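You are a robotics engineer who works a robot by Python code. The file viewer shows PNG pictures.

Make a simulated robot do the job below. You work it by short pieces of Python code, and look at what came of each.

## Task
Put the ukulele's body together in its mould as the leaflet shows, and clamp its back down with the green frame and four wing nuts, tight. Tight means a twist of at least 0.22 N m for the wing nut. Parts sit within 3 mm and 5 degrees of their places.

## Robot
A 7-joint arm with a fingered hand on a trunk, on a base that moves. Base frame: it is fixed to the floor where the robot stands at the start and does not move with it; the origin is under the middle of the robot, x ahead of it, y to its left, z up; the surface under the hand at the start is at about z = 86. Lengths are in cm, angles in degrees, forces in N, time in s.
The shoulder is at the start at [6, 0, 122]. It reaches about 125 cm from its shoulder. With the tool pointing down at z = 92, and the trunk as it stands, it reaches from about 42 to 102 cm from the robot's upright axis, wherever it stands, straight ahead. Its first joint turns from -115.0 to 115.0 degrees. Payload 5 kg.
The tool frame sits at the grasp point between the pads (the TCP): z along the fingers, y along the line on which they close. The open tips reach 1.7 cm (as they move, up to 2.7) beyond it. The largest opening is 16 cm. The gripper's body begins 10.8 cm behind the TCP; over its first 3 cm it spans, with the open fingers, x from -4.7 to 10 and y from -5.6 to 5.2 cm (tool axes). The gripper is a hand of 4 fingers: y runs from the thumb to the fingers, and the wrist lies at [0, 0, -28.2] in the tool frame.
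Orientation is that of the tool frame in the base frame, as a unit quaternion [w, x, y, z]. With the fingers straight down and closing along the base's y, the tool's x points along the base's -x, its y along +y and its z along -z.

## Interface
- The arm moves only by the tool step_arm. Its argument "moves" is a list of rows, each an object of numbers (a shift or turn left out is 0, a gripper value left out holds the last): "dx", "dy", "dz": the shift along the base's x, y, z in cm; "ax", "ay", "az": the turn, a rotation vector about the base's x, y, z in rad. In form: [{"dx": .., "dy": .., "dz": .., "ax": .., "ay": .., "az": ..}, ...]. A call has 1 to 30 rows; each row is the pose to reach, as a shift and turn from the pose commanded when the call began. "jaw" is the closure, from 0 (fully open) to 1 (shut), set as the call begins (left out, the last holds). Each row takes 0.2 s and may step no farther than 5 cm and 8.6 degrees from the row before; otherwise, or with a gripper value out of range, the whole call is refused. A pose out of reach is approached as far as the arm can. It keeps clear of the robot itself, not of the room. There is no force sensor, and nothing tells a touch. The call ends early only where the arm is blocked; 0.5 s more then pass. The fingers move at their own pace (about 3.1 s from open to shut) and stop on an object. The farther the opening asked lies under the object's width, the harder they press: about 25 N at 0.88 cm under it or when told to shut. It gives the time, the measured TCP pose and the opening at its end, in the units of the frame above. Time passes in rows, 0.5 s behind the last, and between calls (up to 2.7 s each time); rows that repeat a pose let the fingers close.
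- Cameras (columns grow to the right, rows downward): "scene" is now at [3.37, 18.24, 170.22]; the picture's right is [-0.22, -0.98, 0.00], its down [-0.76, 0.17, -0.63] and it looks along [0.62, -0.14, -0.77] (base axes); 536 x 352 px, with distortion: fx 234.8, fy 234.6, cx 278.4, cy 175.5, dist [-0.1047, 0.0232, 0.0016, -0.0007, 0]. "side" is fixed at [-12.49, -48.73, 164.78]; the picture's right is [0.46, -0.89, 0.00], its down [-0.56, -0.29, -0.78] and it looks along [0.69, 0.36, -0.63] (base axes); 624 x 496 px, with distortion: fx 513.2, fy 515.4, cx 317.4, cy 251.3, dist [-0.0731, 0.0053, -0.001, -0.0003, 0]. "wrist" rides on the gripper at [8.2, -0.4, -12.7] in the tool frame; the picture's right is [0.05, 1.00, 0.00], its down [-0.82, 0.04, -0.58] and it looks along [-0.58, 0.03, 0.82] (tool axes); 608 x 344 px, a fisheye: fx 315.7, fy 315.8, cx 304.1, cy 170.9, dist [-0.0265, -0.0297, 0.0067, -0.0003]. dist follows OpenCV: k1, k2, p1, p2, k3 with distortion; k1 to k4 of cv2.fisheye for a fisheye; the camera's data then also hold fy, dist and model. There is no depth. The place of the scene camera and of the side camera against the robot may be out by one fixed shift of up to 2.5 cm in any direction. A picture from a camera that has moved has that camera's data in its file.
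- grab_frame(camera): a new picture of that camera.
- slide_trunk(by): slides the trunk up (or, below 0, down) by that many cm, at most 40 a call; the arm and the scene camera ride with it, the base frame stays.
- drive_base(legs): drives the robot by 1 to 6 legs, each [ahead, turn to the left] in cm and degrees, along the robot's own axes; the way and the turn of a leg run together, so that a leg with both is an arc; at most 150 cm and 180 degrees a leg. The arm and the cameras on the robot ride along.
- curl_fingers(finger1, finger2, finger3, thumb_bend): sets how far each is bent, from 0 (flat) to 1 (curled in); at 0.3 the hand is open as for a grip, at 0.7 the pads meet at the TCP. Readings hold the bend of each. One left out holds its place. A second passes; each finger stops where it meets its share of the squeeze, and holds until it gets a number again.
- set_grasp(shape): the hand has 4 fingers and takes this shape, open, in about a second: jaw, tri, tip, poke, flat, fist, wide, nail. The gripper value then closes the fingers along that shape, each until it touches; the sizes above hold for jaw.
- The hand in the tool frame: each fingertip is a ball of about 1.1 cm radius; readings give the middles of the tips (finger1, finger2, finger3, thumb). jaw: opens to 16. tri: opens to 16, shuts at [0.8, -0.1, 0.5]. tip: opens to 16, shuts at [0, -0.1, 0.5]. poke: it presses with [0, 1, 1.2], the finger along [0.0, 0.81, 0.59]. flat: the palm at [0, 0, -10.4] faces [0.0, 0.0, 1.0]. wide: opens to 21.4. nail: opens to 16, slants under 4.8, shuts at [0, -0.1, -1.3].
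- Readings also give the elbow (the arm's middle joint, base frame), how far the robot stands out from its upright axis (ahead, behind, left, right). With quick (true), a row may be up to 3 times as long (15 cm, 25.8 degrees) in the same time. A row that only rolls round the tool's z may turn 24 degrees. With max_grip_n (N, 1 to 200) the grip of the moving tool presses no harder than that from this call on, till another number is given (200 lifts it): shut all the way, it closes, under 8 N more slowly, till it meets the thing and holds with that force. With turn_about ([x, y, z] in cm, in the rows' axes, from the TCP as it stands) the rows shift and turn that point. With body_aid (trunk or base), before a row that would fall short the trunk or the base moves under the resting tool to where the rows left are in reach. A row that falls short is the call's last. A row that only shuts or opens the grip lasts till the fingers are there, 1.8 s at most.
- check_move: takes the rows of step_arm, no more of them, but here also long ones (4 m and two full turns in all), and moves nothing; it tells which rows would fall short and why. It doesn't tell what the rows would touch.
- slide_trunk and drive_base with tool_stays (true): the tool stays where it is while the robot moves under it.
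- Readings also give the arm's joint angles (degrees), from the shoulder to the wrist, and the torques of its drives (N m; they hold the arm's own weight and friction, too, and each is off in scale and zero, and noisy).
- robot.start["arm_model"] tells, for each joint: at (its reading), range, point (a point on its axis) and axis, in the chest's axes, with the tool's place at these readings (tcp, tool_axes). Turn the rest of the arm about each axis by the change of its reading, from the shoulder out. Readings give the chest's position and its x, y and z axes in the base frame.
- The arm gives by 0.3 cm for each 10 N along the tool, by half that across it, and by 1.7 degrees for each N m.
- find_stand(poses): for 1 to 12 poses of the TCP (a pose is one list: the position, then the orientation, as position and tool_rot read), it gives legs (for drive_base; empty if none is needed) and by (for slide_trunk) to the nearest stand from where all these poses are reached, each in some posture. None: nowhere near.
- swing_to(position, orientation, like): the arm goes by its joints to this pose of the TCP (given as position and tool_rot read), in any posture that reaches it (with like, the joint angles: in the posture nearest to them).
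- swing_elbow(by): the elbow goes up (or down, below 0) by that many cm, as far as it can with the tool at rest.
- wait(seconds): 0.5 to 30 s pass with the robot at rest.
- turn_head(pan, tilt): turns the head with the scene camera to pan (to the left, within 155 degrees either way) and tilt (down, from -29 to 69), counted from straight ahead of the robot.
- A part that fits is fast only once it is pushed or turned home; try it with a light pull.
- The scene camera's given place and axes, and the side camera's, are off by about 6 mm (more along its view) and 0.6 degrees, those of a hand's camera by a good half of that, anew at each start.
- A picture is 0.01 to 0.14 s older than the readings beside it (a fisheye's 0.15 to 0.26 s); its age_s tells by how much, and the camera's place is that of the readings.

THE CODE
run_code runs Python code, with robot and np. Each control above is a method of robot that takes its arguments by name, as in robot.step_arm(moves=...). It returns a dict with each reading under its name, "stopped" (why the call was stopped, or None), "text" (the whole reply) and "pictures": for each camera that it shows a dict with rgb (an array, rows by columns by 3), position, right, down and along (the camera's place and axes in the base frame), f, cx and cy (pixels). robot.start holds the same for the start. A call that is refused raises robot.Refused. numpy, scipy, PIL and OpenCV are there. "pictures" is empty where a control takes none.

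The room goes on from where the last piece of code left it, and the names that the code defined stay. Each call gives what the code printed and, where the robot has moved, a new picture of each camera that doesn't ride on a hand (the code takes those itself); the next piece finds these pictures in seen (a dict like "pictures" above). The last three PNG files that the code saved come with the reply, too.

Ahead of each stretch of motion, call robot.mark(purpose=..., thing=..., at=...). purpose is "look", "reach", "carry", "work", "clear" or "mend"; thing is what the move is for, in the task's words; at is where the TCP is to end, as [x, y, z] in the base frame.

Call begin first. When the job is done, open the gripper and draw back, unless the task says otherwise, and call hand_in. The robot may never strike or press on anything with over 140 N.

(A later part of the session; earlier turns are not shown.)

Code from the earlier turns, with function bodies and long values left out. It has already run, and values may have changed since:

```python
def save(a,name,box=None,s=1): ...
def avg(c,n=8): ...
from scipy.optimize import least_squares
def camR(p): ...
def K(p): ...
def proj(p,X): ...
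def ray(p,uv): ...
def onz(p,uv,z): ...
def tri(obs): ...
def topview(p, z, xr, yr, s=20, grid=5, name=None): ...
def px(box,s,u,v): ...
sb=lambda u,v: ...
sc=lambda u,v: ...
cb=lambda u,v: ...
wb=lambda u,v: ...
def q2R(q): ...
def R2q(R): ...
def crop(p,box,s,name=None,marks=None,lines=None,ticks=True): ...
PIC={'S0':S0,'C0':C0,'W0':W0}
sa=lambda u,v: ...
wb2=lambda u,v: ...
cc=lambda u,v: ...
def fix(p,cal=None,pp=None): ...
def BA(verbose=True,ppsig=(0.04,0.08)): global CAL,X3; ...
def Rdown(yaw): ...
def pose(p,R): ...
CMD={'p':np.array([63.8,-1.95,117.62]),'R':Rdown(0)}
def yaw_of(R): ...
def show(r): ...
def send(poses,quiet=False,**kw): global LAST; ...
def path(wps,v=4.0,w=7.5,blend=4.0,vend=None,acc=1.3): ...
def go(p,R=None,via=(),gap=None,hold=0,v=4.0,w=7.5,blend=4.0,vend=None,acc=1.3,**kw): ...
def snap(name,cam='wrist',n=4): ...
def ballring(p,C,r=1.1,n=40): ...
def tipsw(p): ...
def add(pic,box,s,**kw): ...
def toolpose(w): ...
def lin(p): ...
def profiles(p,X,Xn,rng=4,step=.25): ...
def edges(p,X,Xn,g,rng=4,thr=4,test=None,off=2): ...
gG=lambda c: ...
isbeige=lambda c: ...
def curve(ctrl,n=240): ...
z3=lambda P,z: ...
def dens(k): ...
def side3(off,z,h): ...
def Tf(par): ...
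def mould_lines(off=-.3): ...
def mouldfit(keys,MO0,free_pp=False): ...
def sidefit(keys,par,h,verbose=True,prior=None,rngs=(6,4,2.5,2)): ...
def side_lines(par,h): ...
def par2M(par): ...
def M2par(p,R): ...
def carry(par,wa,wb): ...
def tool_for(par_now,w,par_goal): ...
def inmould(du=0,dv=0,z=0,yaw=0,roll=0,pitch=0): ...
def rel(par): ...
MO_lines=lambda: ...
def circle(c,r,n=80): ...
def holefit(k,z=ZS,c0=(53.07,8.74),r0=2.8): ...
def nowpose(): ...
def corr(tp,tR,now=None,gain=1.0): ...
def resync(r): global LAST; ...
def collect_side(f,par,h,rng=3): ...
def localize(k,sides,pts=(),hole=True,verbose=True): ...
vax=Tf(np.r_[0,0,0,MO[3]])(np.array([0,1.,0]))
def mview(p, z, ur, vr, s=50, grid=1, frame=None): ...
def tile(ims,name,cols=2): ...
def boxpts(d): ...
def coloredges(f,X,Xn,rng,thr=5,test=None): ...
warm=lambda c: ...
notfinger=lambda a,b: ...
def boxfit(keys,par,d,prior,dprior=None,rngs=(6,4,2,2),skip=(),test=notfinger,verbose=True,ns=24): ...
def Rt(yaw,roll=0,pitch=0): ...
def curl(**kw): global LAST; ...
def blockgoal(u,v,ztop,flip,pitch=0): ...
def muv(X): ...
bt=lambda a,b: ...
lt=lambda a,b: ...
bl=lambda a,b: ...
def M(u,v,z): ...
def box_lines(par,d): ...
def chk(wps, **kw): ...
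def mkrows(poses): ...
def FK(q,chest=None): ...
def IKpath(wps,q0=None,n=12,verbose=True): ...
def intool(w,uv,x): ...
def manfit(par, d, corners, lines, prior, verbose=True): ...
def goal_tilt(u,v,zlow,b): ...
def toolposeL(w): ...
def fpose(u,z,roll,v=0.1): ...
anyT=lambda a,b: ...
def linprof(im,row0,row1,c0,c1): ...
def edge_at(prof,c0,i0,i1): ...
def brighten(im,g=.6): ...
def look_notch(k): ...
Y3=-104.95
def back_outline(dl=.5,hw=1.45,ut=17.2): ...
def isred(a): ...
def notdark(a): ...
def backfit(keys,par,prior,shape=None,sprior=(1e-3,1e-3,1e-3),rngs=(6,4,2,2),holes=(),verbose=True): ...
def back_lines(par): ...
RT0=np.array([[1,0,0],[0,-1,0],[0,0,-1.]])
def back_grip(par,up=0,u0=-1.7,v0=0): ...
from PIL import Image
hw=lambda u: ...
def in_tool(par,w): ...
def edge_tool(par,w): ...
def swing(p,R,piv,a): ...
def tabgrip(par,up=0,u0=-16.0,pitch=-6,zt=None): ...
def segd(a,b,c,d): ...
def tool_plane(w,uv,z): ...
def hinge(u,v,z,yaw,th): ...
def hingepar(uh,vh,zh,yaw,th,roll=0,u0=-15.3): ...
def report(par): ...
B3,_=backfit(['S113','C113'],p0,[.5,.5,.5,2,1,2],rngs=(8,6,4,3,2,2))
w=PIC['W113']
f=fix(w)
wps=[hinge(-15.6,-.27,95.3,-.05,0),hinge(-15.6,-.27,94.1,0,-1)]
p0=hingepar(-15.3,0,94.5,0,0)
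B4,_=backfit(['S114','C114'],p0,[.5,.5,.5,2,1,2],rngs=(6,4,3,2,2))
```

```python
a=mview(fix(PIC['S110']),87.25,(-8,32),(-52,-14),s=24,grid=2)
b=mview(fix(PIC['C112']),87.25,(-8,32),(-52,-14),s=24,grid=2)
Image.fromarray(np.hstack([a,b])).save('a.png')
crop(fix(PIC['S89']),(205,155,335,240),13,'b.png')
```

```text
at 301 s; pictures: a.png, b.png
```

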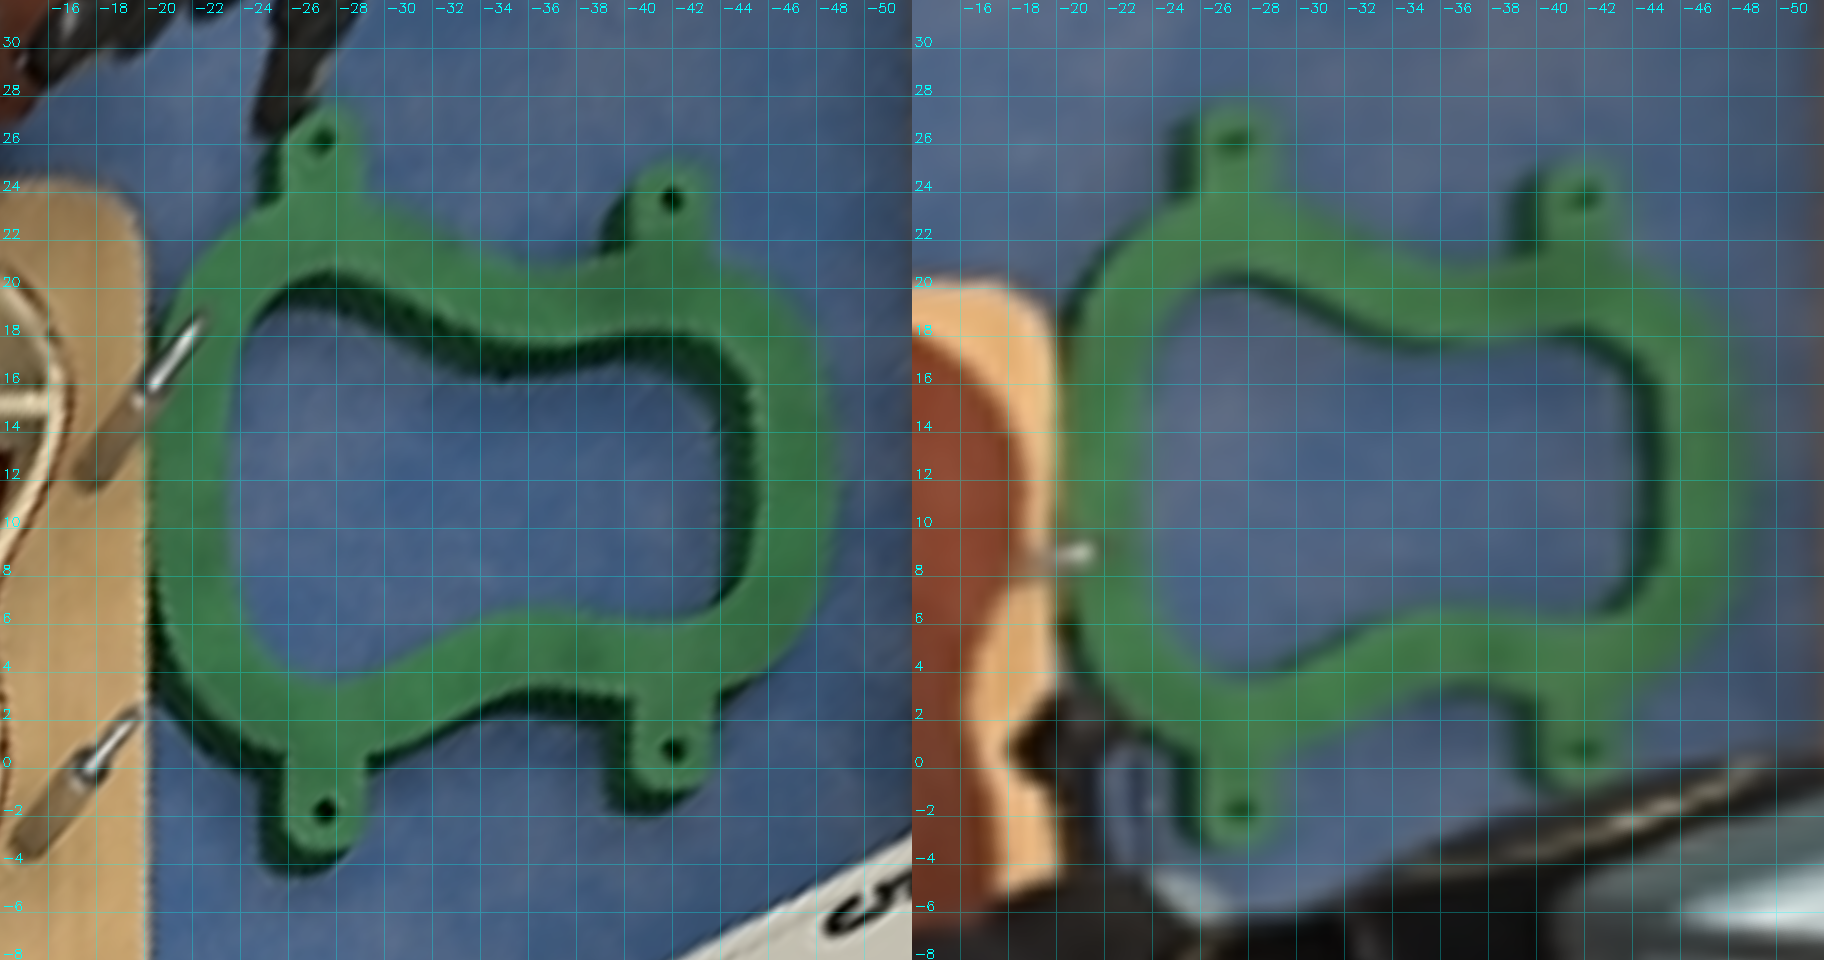

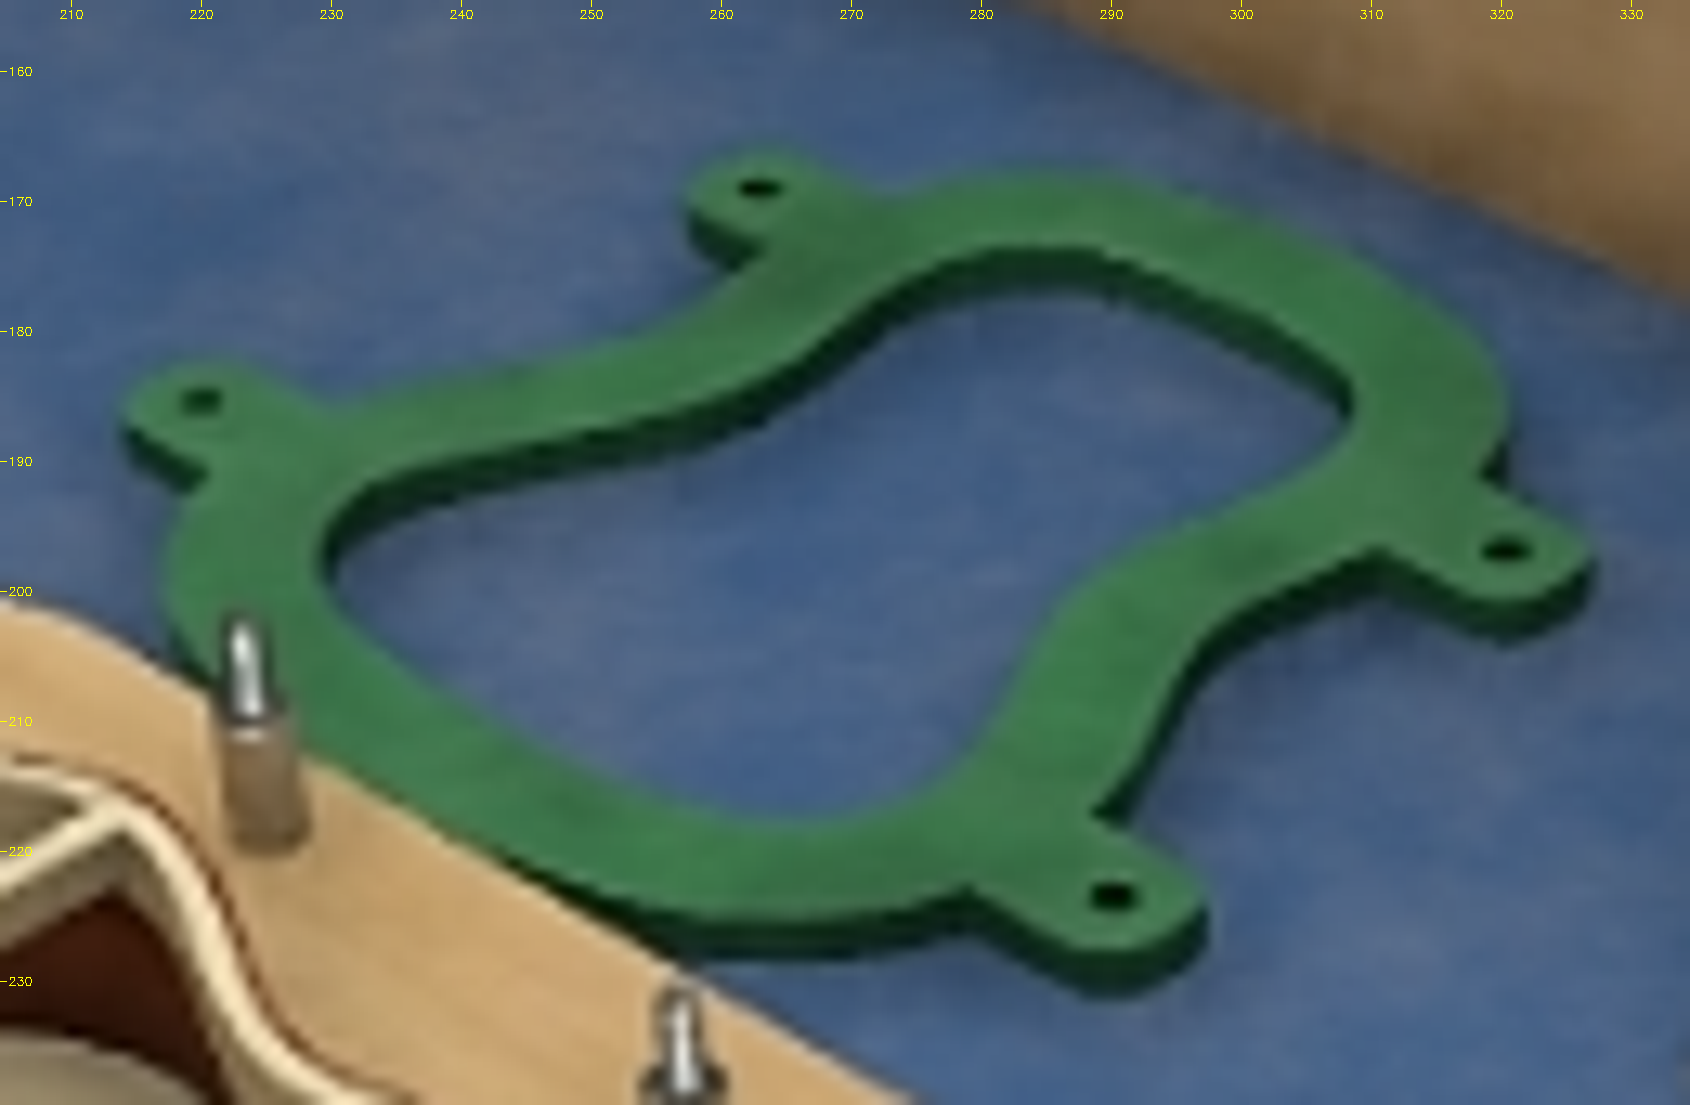

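```python
STUD={'fL':(6.99,-13.93),'fR':(-7.43,-11.45),'nL':(7.11,13.92),'nR':(-7.56,11.42)}
FH=np.array([[7.05,-13.93],[-7.5,-11.43],[7.05,13.93],[-7.5,11.43]])
def frame_outline(do,di,ew):
    P=[];N=[];K=[]
    for h in (1,-1):
        a=side3(-do,0,h); b=side3(-do-.1,0,h); m=(np.abs(a[:,0]-7.05)>ew+.7)&(np.abs(a[:,0]+7.5)>ew+.7)
        P.append(a[m][::2]); N.append(b[m][::2]); K+=[0]*len(P[-1])
        a=side3(di,0,h); b=side3(di+.1,0,h); P.append(a[::3]); N.append(b[::3]); K+=[1]*len(P[-1])
    for (u,v) in FH:
        t=np.radians(np.linspace(0,180,9)); d=np.c_[np.cos(t),np.sign(v)*np.sin(t),0*t]; c=np.array([u,v,0])
        P.append(c+ew*d); N.append(c+(ew+.1)*d); K+=[2]*9
    return np.vstack(P),np.vstack(N),np.array(K)
isgreen=lambda a:(a[...,1]>a[...,2]*1.12)&(a[...,1]>a[...,0]*1.25)
FSH=np.array([.9,2.15,1.65,1.2])
def framefit(keys,par,prior,shape=None,sprior=(1e-3,)*4,rngs=(6,4,2,2),holes=(),zfix=None,verbose=True):
    shape=FSH if shape is None else shape
    v=np.r_[par,shape].astype(float); v0=v.copy(); sig=np.r_[prior,sprior]
    for rng in rngs:
        O,On,K=frame_outline(*v[6:9]); Ms=[]; On0=(On-O)*10; s0=v[6:].copy()
        for k in keys:
            f=fix(PIC[k]); T=Tf(v[:6]); X=T(O); Xn=T(On)
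            low=np.sum((Xn-X)*(f['position']-X),1)>0
            O2=O.copy(); O2[:,2]-=v[9]*low; On2=On.copy(); On2[:,2]-=v[9]*low
            i,uv,n=coloredges(f,T(O2),T(On2),max(1.25,rng*(1 if f['cam']=='wrist' else .5)),test=lambda a,b:isgreen(a)&~isgreen(b)&(b.max(-1)>60))
            Ms.append((k,f,i,uv,n,low[i]))
        def res(v,split=False):
            d=np.where(K==0,v[6]-s0[0],np.where(K==1,v[7]-s0[1],v[8]-s0[2]))*np.where(K==1,1,1); Q=O+On0*d[:,None]; L=[]
            for k,f,i,uv,n,low in Ms:
                P=Q[i].copy(); P[:,2]-=v[9]*low; L.append(np.sum((proj(f,Tf(v[:6])(P))-uv)*n,1) if len(i) else np.zeros(0))
            if split: return L
            H=[(np.ravel(proj(fix(PIC[k]),Tf(v[:6])(np.r_[FH[j],0.])))-np.array(uv))*3 for k,j,uv in holes]
            Z=[[(v[2]-v[9]-zfix)/.02]] if zfix else []
            return np.concatenate(L+H+Z+[(v-v0)/sig])
        v=least_squares(res,v,loss='soft_l1',f_scale=.5).x
    if verbose: print(np.round(rel(v[:6]),2),np.round(v[6:],2),[(m[0],len(r),round(float(r.std()),2) if len(r) else 0) for m,r in zip(Ms,res(v,True))])
    return v[:6],v[6:]
def frame_lines(par,low=False):
    T=Tf(par); L=[]; t=np.linspace(0,2*np.pi,25)
    for z in ((0,-FSH[3]) if low else (0,)):
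        col=(255,255,0) if z==0 else (255,128,0)
        for h in (1,-1): L+=[(T(side3(-FSH[0],z,h)),col),(T(side3(FSH[1],z,h)),col)]
        for (u,v) in FH:
            tt=np.linspace(0,np.pi,13); L.append((T(np.c_[u+FSH[2]*np.cos(tt),v+np.sign(v)*FSH[2]*np.sin(tt),0*tt+z]),col))
    for (u,v) in FH: L.append((T(np.c_[u+.52*np.cos(t),v+.52*np.sin(t),0*t]),(0,255,255)))
    return L
p0=np.r_[M(12.2,-34.55,87.23),75.05+90.4,0,0]
F0,sh=framefit(['S89','S110','C112'],p0,[.5,.5,.3,2,.01,.01],sprior=(.4,.4,.3,.3),rngs=(8,6,4,3,2,2),zfix=86.03)
FSH=sh
crop(fix(PIC['S89']),(205,155,335,240),13,'b.png',lines=frame_lines(F0,True))
crop(fix(PIC['W107']),(370,40,608,300),5,'a.png',lines=frame_lines(F0,True))
```

```text
[ 12.24 -34.58  -4.59  90.17  -0.    -0.  ] [0.93 2.33 1.73 1.16] [('S89', 311, 0.26), ('S110', 308, 0.26), ('C112', 303, 0.36)]
at 301 s; pictures: b.png, a.png
```

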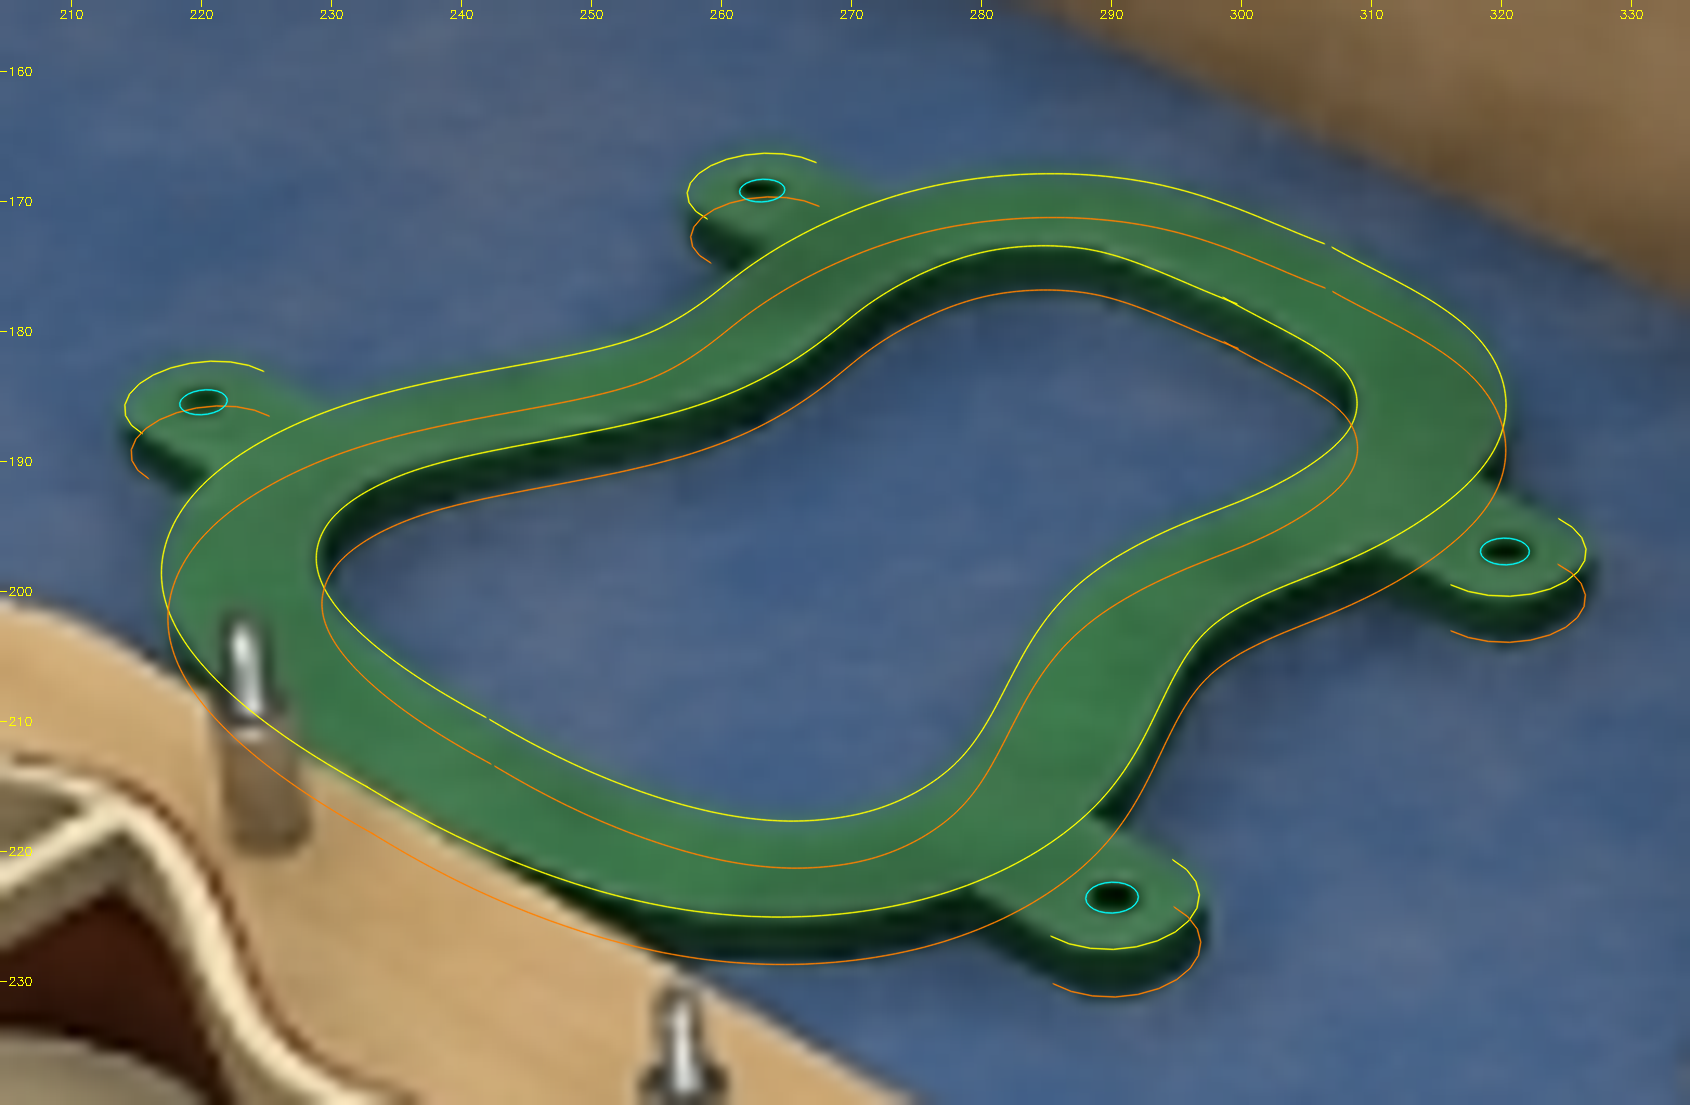

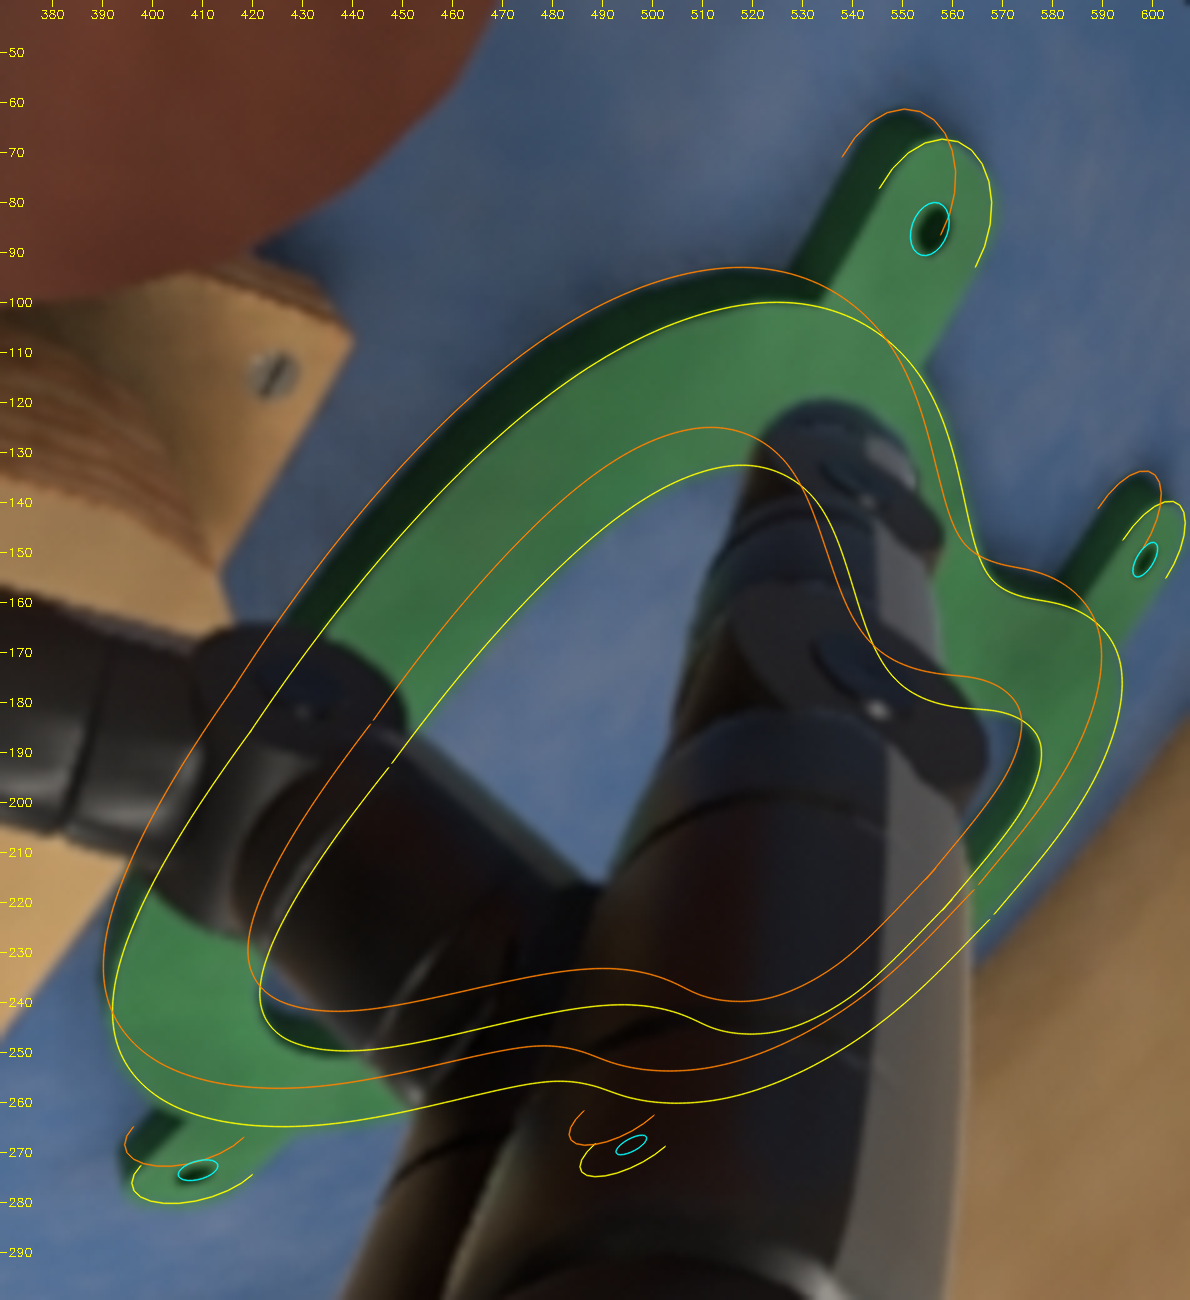

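```python
def frame_grip(par,up=0,a0=-2.2,b0=7.07):
    p,R=par2M(par); return p+R@np.array([a0,b0,.5+up]),R@RT0
pF,RF=frame_grip(F0); print(muv(pF),RF.round(2))
print(chk([(M(-15,-2,100.5),CMD['R']),(pF+[0,0,12],RF),(pF,RF)])['text'][:80])
robot.mark(purpose='clear',thing='back',at=[float(x) for x in M(-15,-1.5,100.5)])
r=send([(CMD['p'],CMD['R'])]*3,jaw=1-4.3/16)
r=go(M(-15,-1.5,100.5),Rt(Y3+4,0,0),via=[(CMD['p']+[0,0,2.5],CMD['R'])],v=2.5,blend=1.0)
robot.mark(purpose='reach',thing='green frame',at=[float(x) for x in pF])
LAST=robot.set_grasp(shape='jaw'); show(LAST)
snap('W115','wrist'); snap('S115','side')
crop(dict(fix(PIC['W115']),rgb=brighten(PIC['W115']['rgb'],.8)),(0,0,608,344),3,'a.png')
```

```text
[  5.17 -36.8   87.68] [[-0.97  0.26 -0.  ]
 [ 0.26  0.97  0.  ]
 [ 0.    0.   -1.  ]]
5 every row is in reach
fingertips at the last pose, as now bent (base frame): [[90.8, 19.1, 87.3], [91.7, 11.0, 88.8], [96.6, 17.5, 87.3], [90.6, 6.8, 89.0]]
every row is in reach
fingertips at the last pose, as now bent (base frame): [[9
t 303.1 pos [50.56 -1.45 94.05] err [-0.    0.12 -0.05] roterr [0.2  0.43 0.  ] gap 4.18 stopped None
   q [2.7, 26.7, -0.2, 135.4, 4.4, 18.0, 8.4] tau [0.16, -32.8, 1.41, -6.56, 0.12, -0.05, -0.09]
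   tips [[3.05, 12.21, -1.31], [0.01, 3.26, -1.11], [-3.01, 12.54, -1.53], [-0.01, -3.54, -1.37]] bend [0.02, 0.63, 0.01, 0.5]
t 304.6 pos [ 52.03  -1.3  100.49] err [ 0.13  0.   -0.01] roterr [ 0.23 -0.1   0.08] gap 4.18 stopped None
   q [0.6, 19.6, -1.3, 133.0, 1.4, 27.3, 7.9] tau [1.49, -30.57, 1.19, -9.53, 0.04, -0.07, 0.01]
   tips [[3.05, 12.21, -1.31], [0.01, 3.26, -1.11], [-3.01, 12.54, -1.53], [-0.01, -3.54, -1.37]] bend [0.02, 0.63, 0.01, 0.5]
t 305.5 pos [ 52.02  -1.31 100.48] err [ 0.12 -0.01 -0.02] roterr [ 0.23 -0.1   0.08] gap 15.86 stopped None
   q [0.7, 19.6, -1.3, 133.0, 1.4, 27.3, 7.9] tau [0.69, -30.74, 0.5, -9.46, 0.0, -0.3, -0.02]
   tips [[2.95, 9.03, 0.69], [0.0, 8.93, 0.65], [-3.01, 9.21, 0.61], [0.0, -8.8, 0.54]] bend [0.29, 0.31, 0.29, 0.32]
at 305 s; pictures: scene, side, a.png
```

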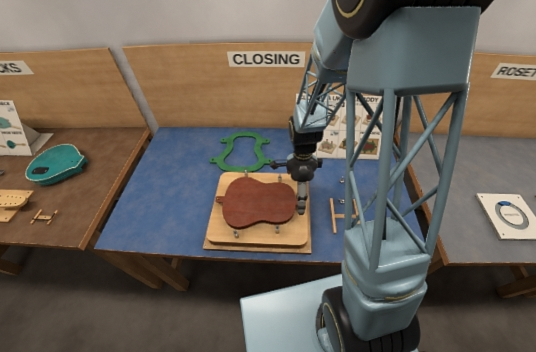

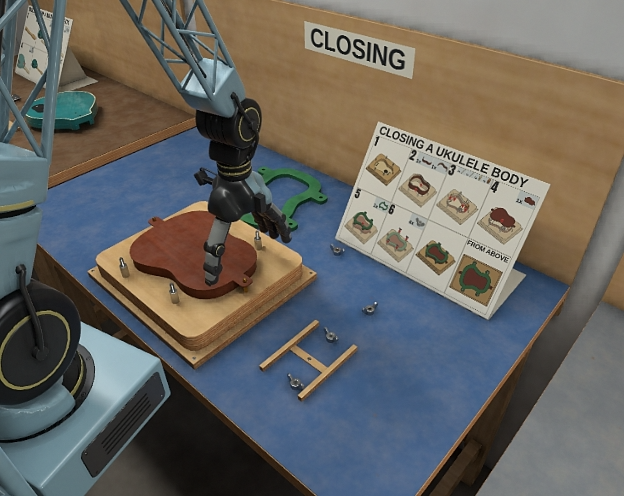

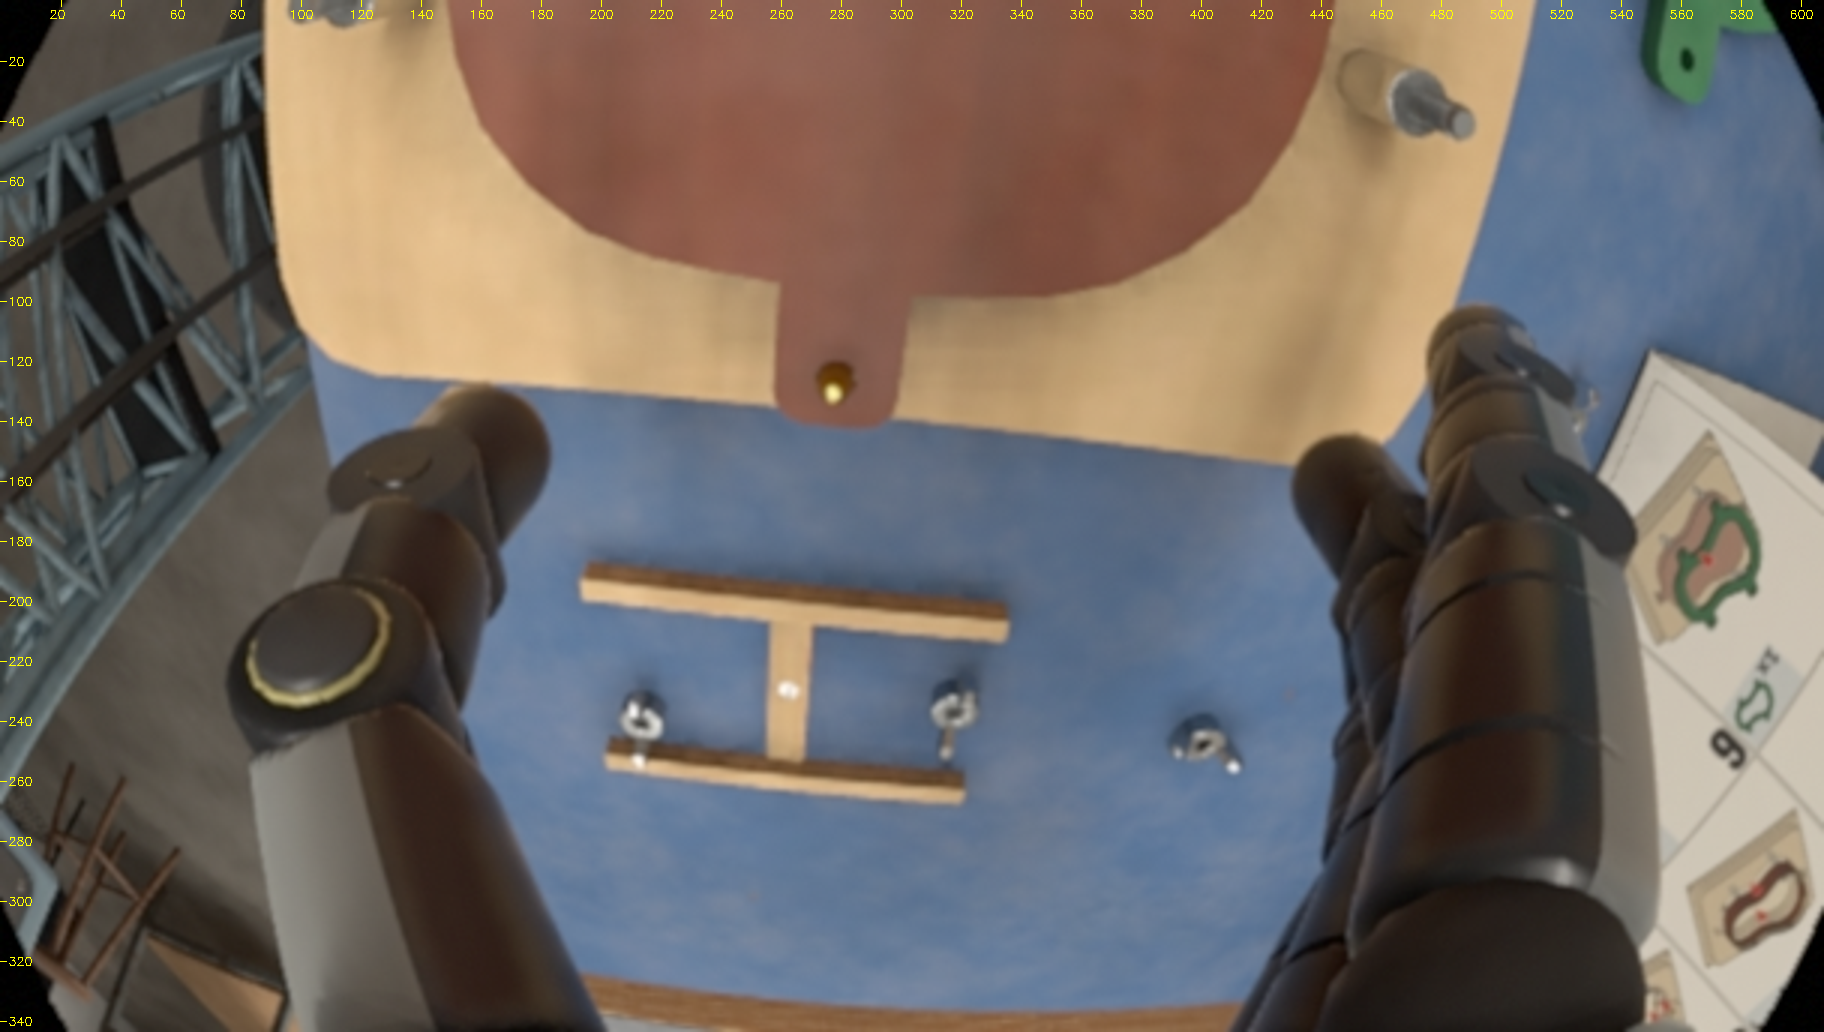

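```python
r=go(pF+[0,0,4.0],RF,via=[(M(-3,-22,101),Rt(-50)),(pF+[0,0,9]+1.0*vax,RF)],v=4,w=8,blend=3,gap=5.4,hold=2,max_grip_n=200)
snap('W116','wrist')
F1,_=framefit(['W116'],F0,[.5,.5,.3,1,.3,.3],rngs=(6,4,3,2,2))
w=PIC['W116']; tp,tR=toolpose(w); p,R=par2M(F1); print('tool in frame',R.T@(tp-p), 'cmd-tp',CMD['p']-tp)
crop(dict(fix(w),rgb=brighten(w['rgb'],.8)),(0,0,608,344),3,'a.png',lines=frame_lines(F1,True))
```

```text
t 309.3 pos [91.27  9.08 91.68] err [ 0.05  0.   -0.  ] roterr [-0.1   0.13 -0.16] gap 5.37 stopped None
   q [3.2, 61.6, 17.6, 64.9, -18.8, 56.3, -58.6] tau [-0.06, -60.66, 5.14, -14.52, 0.02, -0.18, -0.01]
   tips [[2.97, 3.67, 0.58], [-0.04, 3.68, 0.64], [-3.0, 3.68, 0.67], [-0.01, -4.03, 0.32]] bend [0.57, 0.57, 0.57, 0.57]
[ 12.18 -34.78  -4.64  90.16  -0.33  -0.42] [0.93 2.33 1.73 1.16] [('W116', 122, 0.47)]
tool in frame [-2.02  7.16  4.5 ] cmd-tp [-0.    0.18  0.11]
at 309 s; pictures: scene, side, a.png
```

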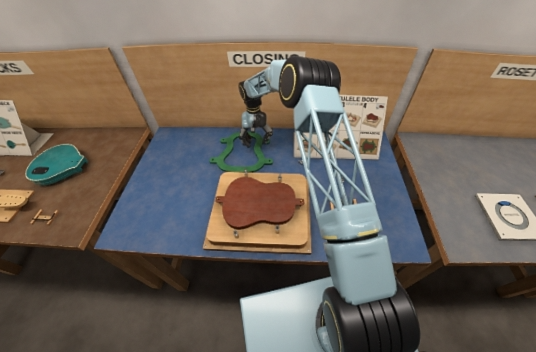

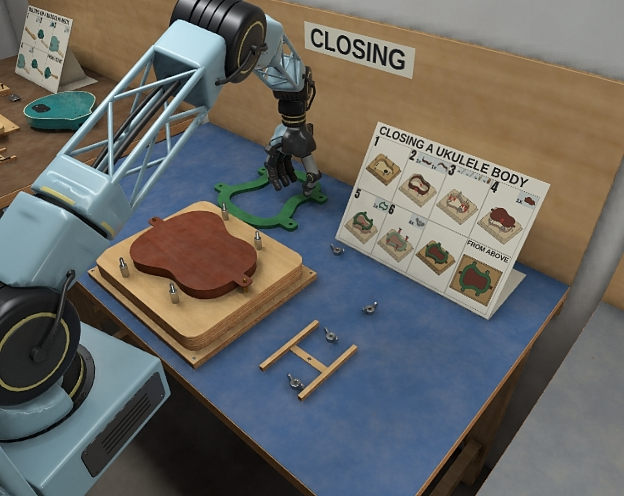

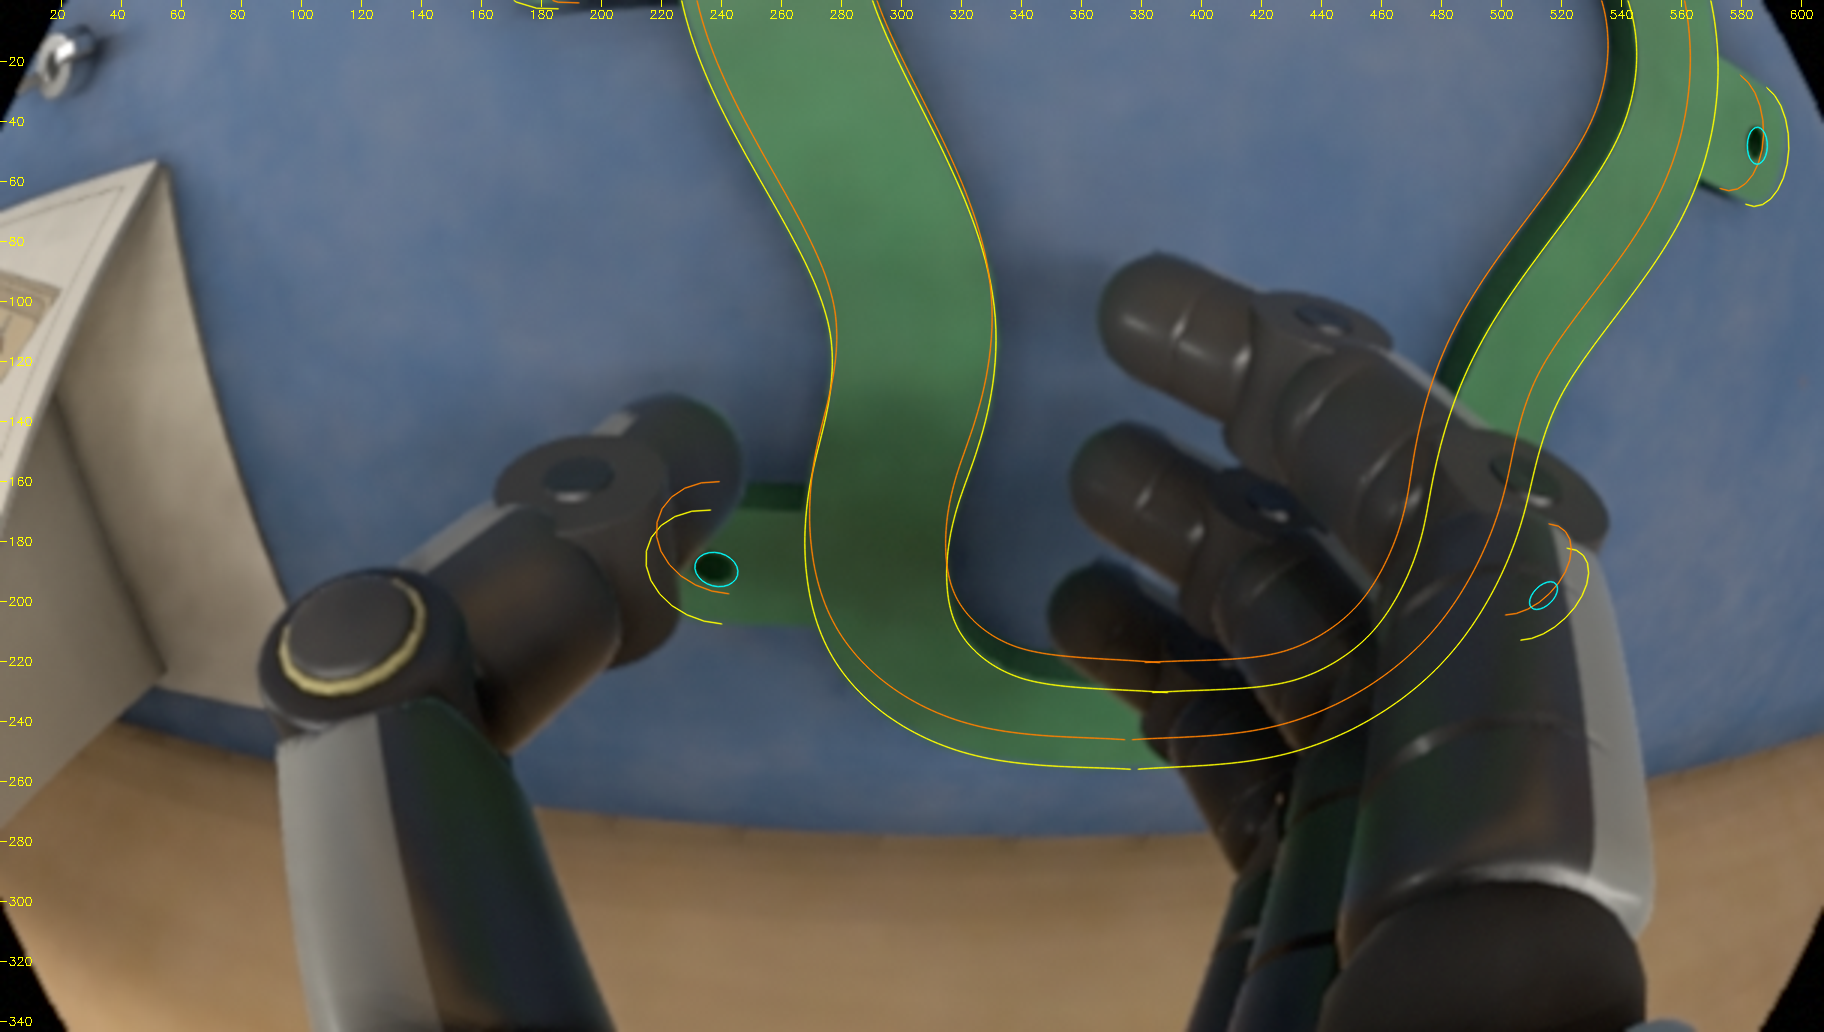

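```python
pF=CMD['p']+[0,0,-4.1]
r=go(pF,RF,v=1.5,acc=.7,vend=.2,hold=1)
r=send([(CMD['p'],CMD['R'])]*6,jaw=1.0)
snap('W117','wrist')
F2,_=framefit(['W117'],F1,[.5,.5,.3,2,1,1],rngs=(6,4,3,2,2))
w=PIC['W117']; tp,tR=toolpose(w); p,R=par2M(F2); print('tool in frame',R.T@(tp-p), 'tips',((tp+w['tips']@tR.T-p)@R).round(2))
crop(dict(fix(w),rgb=brighten(w['rgb'],.8)),(0,0,608,344),3,'a.png',lines=frame_lines(F2,True))
```

```text
t 311.2 pos [91.27  9.01 87.89] err [ 0.05 -0.07  0.31] roterr [-0.   -0.   -0.16] gap 5.39 stopped None
   q [2.8, 64.5, 17.1, 64.3, -19.2, 53.9, -58.5] tau [0.61, -54.86, 3.62, -12.78, -0.03, -0.49, 0.06]
   tips [[2.97, 3.67, 0.58], [-0.04, 3.68, 0.64], [-3.0, 3.68, 0.67], [-0.01, -4.03, 0.32]] bend [0.57, 0.57, 0.57, 0.57]
t 312.9 pos [91.32  9.14 87.93] err [0.1  0.06 0.35] roterr [-0.   -0.   -0.16] gap 2.92 stopped None
   q [2.8, 64.5, 17.1, 64.2, -19.2, 53.9, -58.5] tau [1.1, -53.56, 3.21, -11.29, -0.23, 0.18, 0.05]
   tips [[2.97, 2.04, 0.58], [0.04, 2.47, 0.67], [-2.96, 2.11, 0.63], [-0.03, -3.02, 0.42]] bend [0.65, 0.63, 0.65, 0.61]
[ 12.23 -34.66  -4.58  90.2   -0.07  -0.25] [0.93 2.33 1.73 1.16] [('W117', 118, 0.48)]
tool in frame [-2.26  7.1   0.61] tips [[ 0.7   5.05  0.  ]
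 [-2.23  4.63 -0.06]
 [-5.23  5.   -0.  ]
 [-2.28 10.12  0.2 ]]
at 313 s; pictures: scene, side, a.png
```

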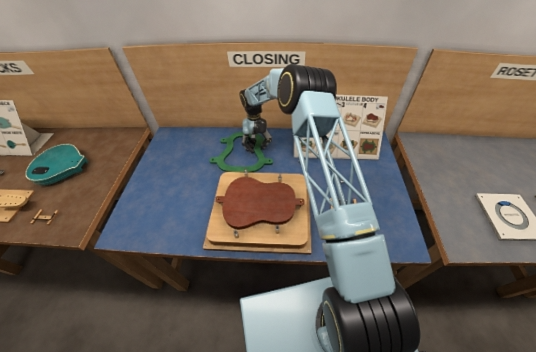

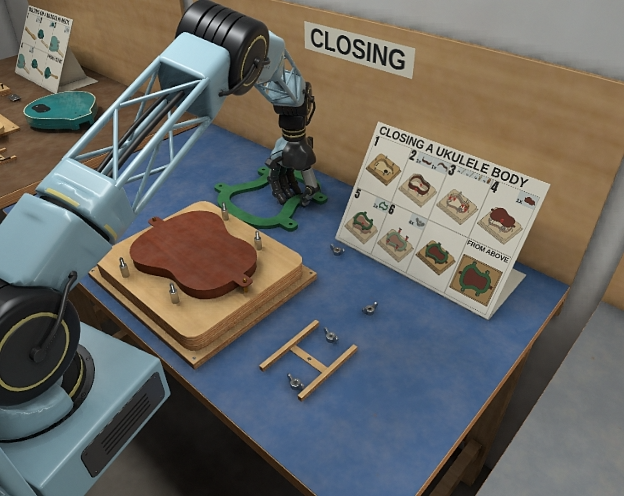

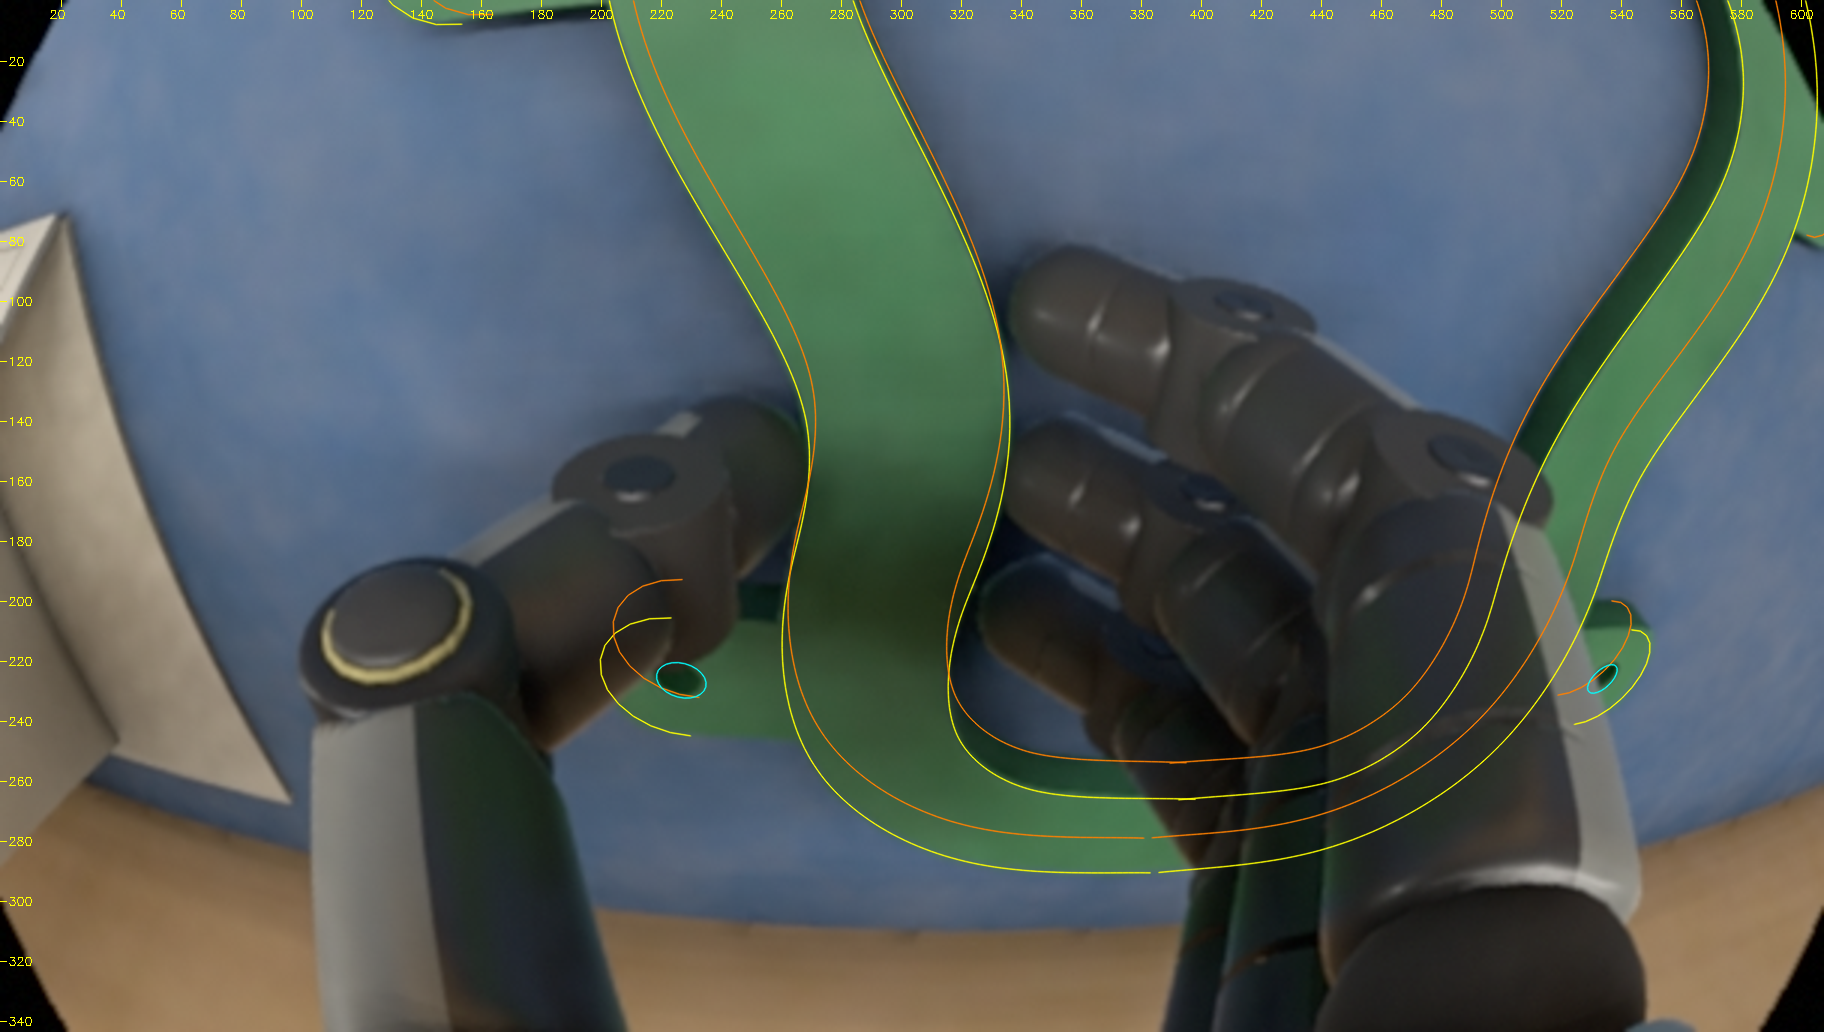

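```python
robot.mark(purpose='carry',thing='green frame',at=[float(x) for x in M(-2.2,7.1,96.3)])
p=CMD['p'].copy()
r=send([(p+[0,0,z],RF) for z in (.15,.25,.35,.6,1.0,1.6,2.3,2.9,3.3,3.3,3.3)])
snap('W118','wrist'); snap('S118','side')
p0=carry(F2,PIC['W117'],PIC['W118'])
F3,_=framefit(['W118','S118'],p0,[.5,.5,1,2,5,5],rngs=(14,10,6,4,3,2,2))
def ftool(par,w):
    tp,tR=toolpose(w); p,R=par2M(par); print('tool in frame',(R.T@(tp-p)).round(2), 'tips',((tp+w['tips']@tR.T-p)@R).round(2).tolist())
w=PIC['W118']; ftool(F3,w)
crop(dict(fix(w),rgb=brighten(w['rgb'],.8)),(0,0,608,344),3,'a.png',lines=frame_lines(F3,True))
crop(fix(PIC['S118']),(205,145,345,240),11,'b.png',lines=frame_lines(F3))
```

```text
t 315.3 pos [91.22  9.18 90.92] err [0.   0.1  0.04] roterr [-0.33  0.16 -0.16] gap 1.95 stopped None
   q [2.8, 62.2, 17.3, 64.6, -18.9, 55.9, -58.5] tau [0.58, -63.33, 5.78, -15.98, 0.16, 0.11, -0.06]
   tips [[3.02, 1.36, 0.52], [-0.02, 1.68, 0.49], [-2.99, 1.38, 0.5], [-0.02, -1.67, 0.13]] bend [0.69, 0.67, 0.69, 0.65]
[ 11.97 -34.58  -2.77  90.     4.72   2.76] [0.93 2.33 1.73 1.16] [('W118', 102, 0.5), ('S118', 153, 0.37)]
tool in frame [-2.35  7.06  1.14] tips [[0.69, 5.67, 0.88], [-2.35, 5.34, 0.78], [-5.31, 5.63, 0.6], [-2.37, 8.71, 0.88]]
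at 315 s; pictures: scene, side, a.png, b.png
```

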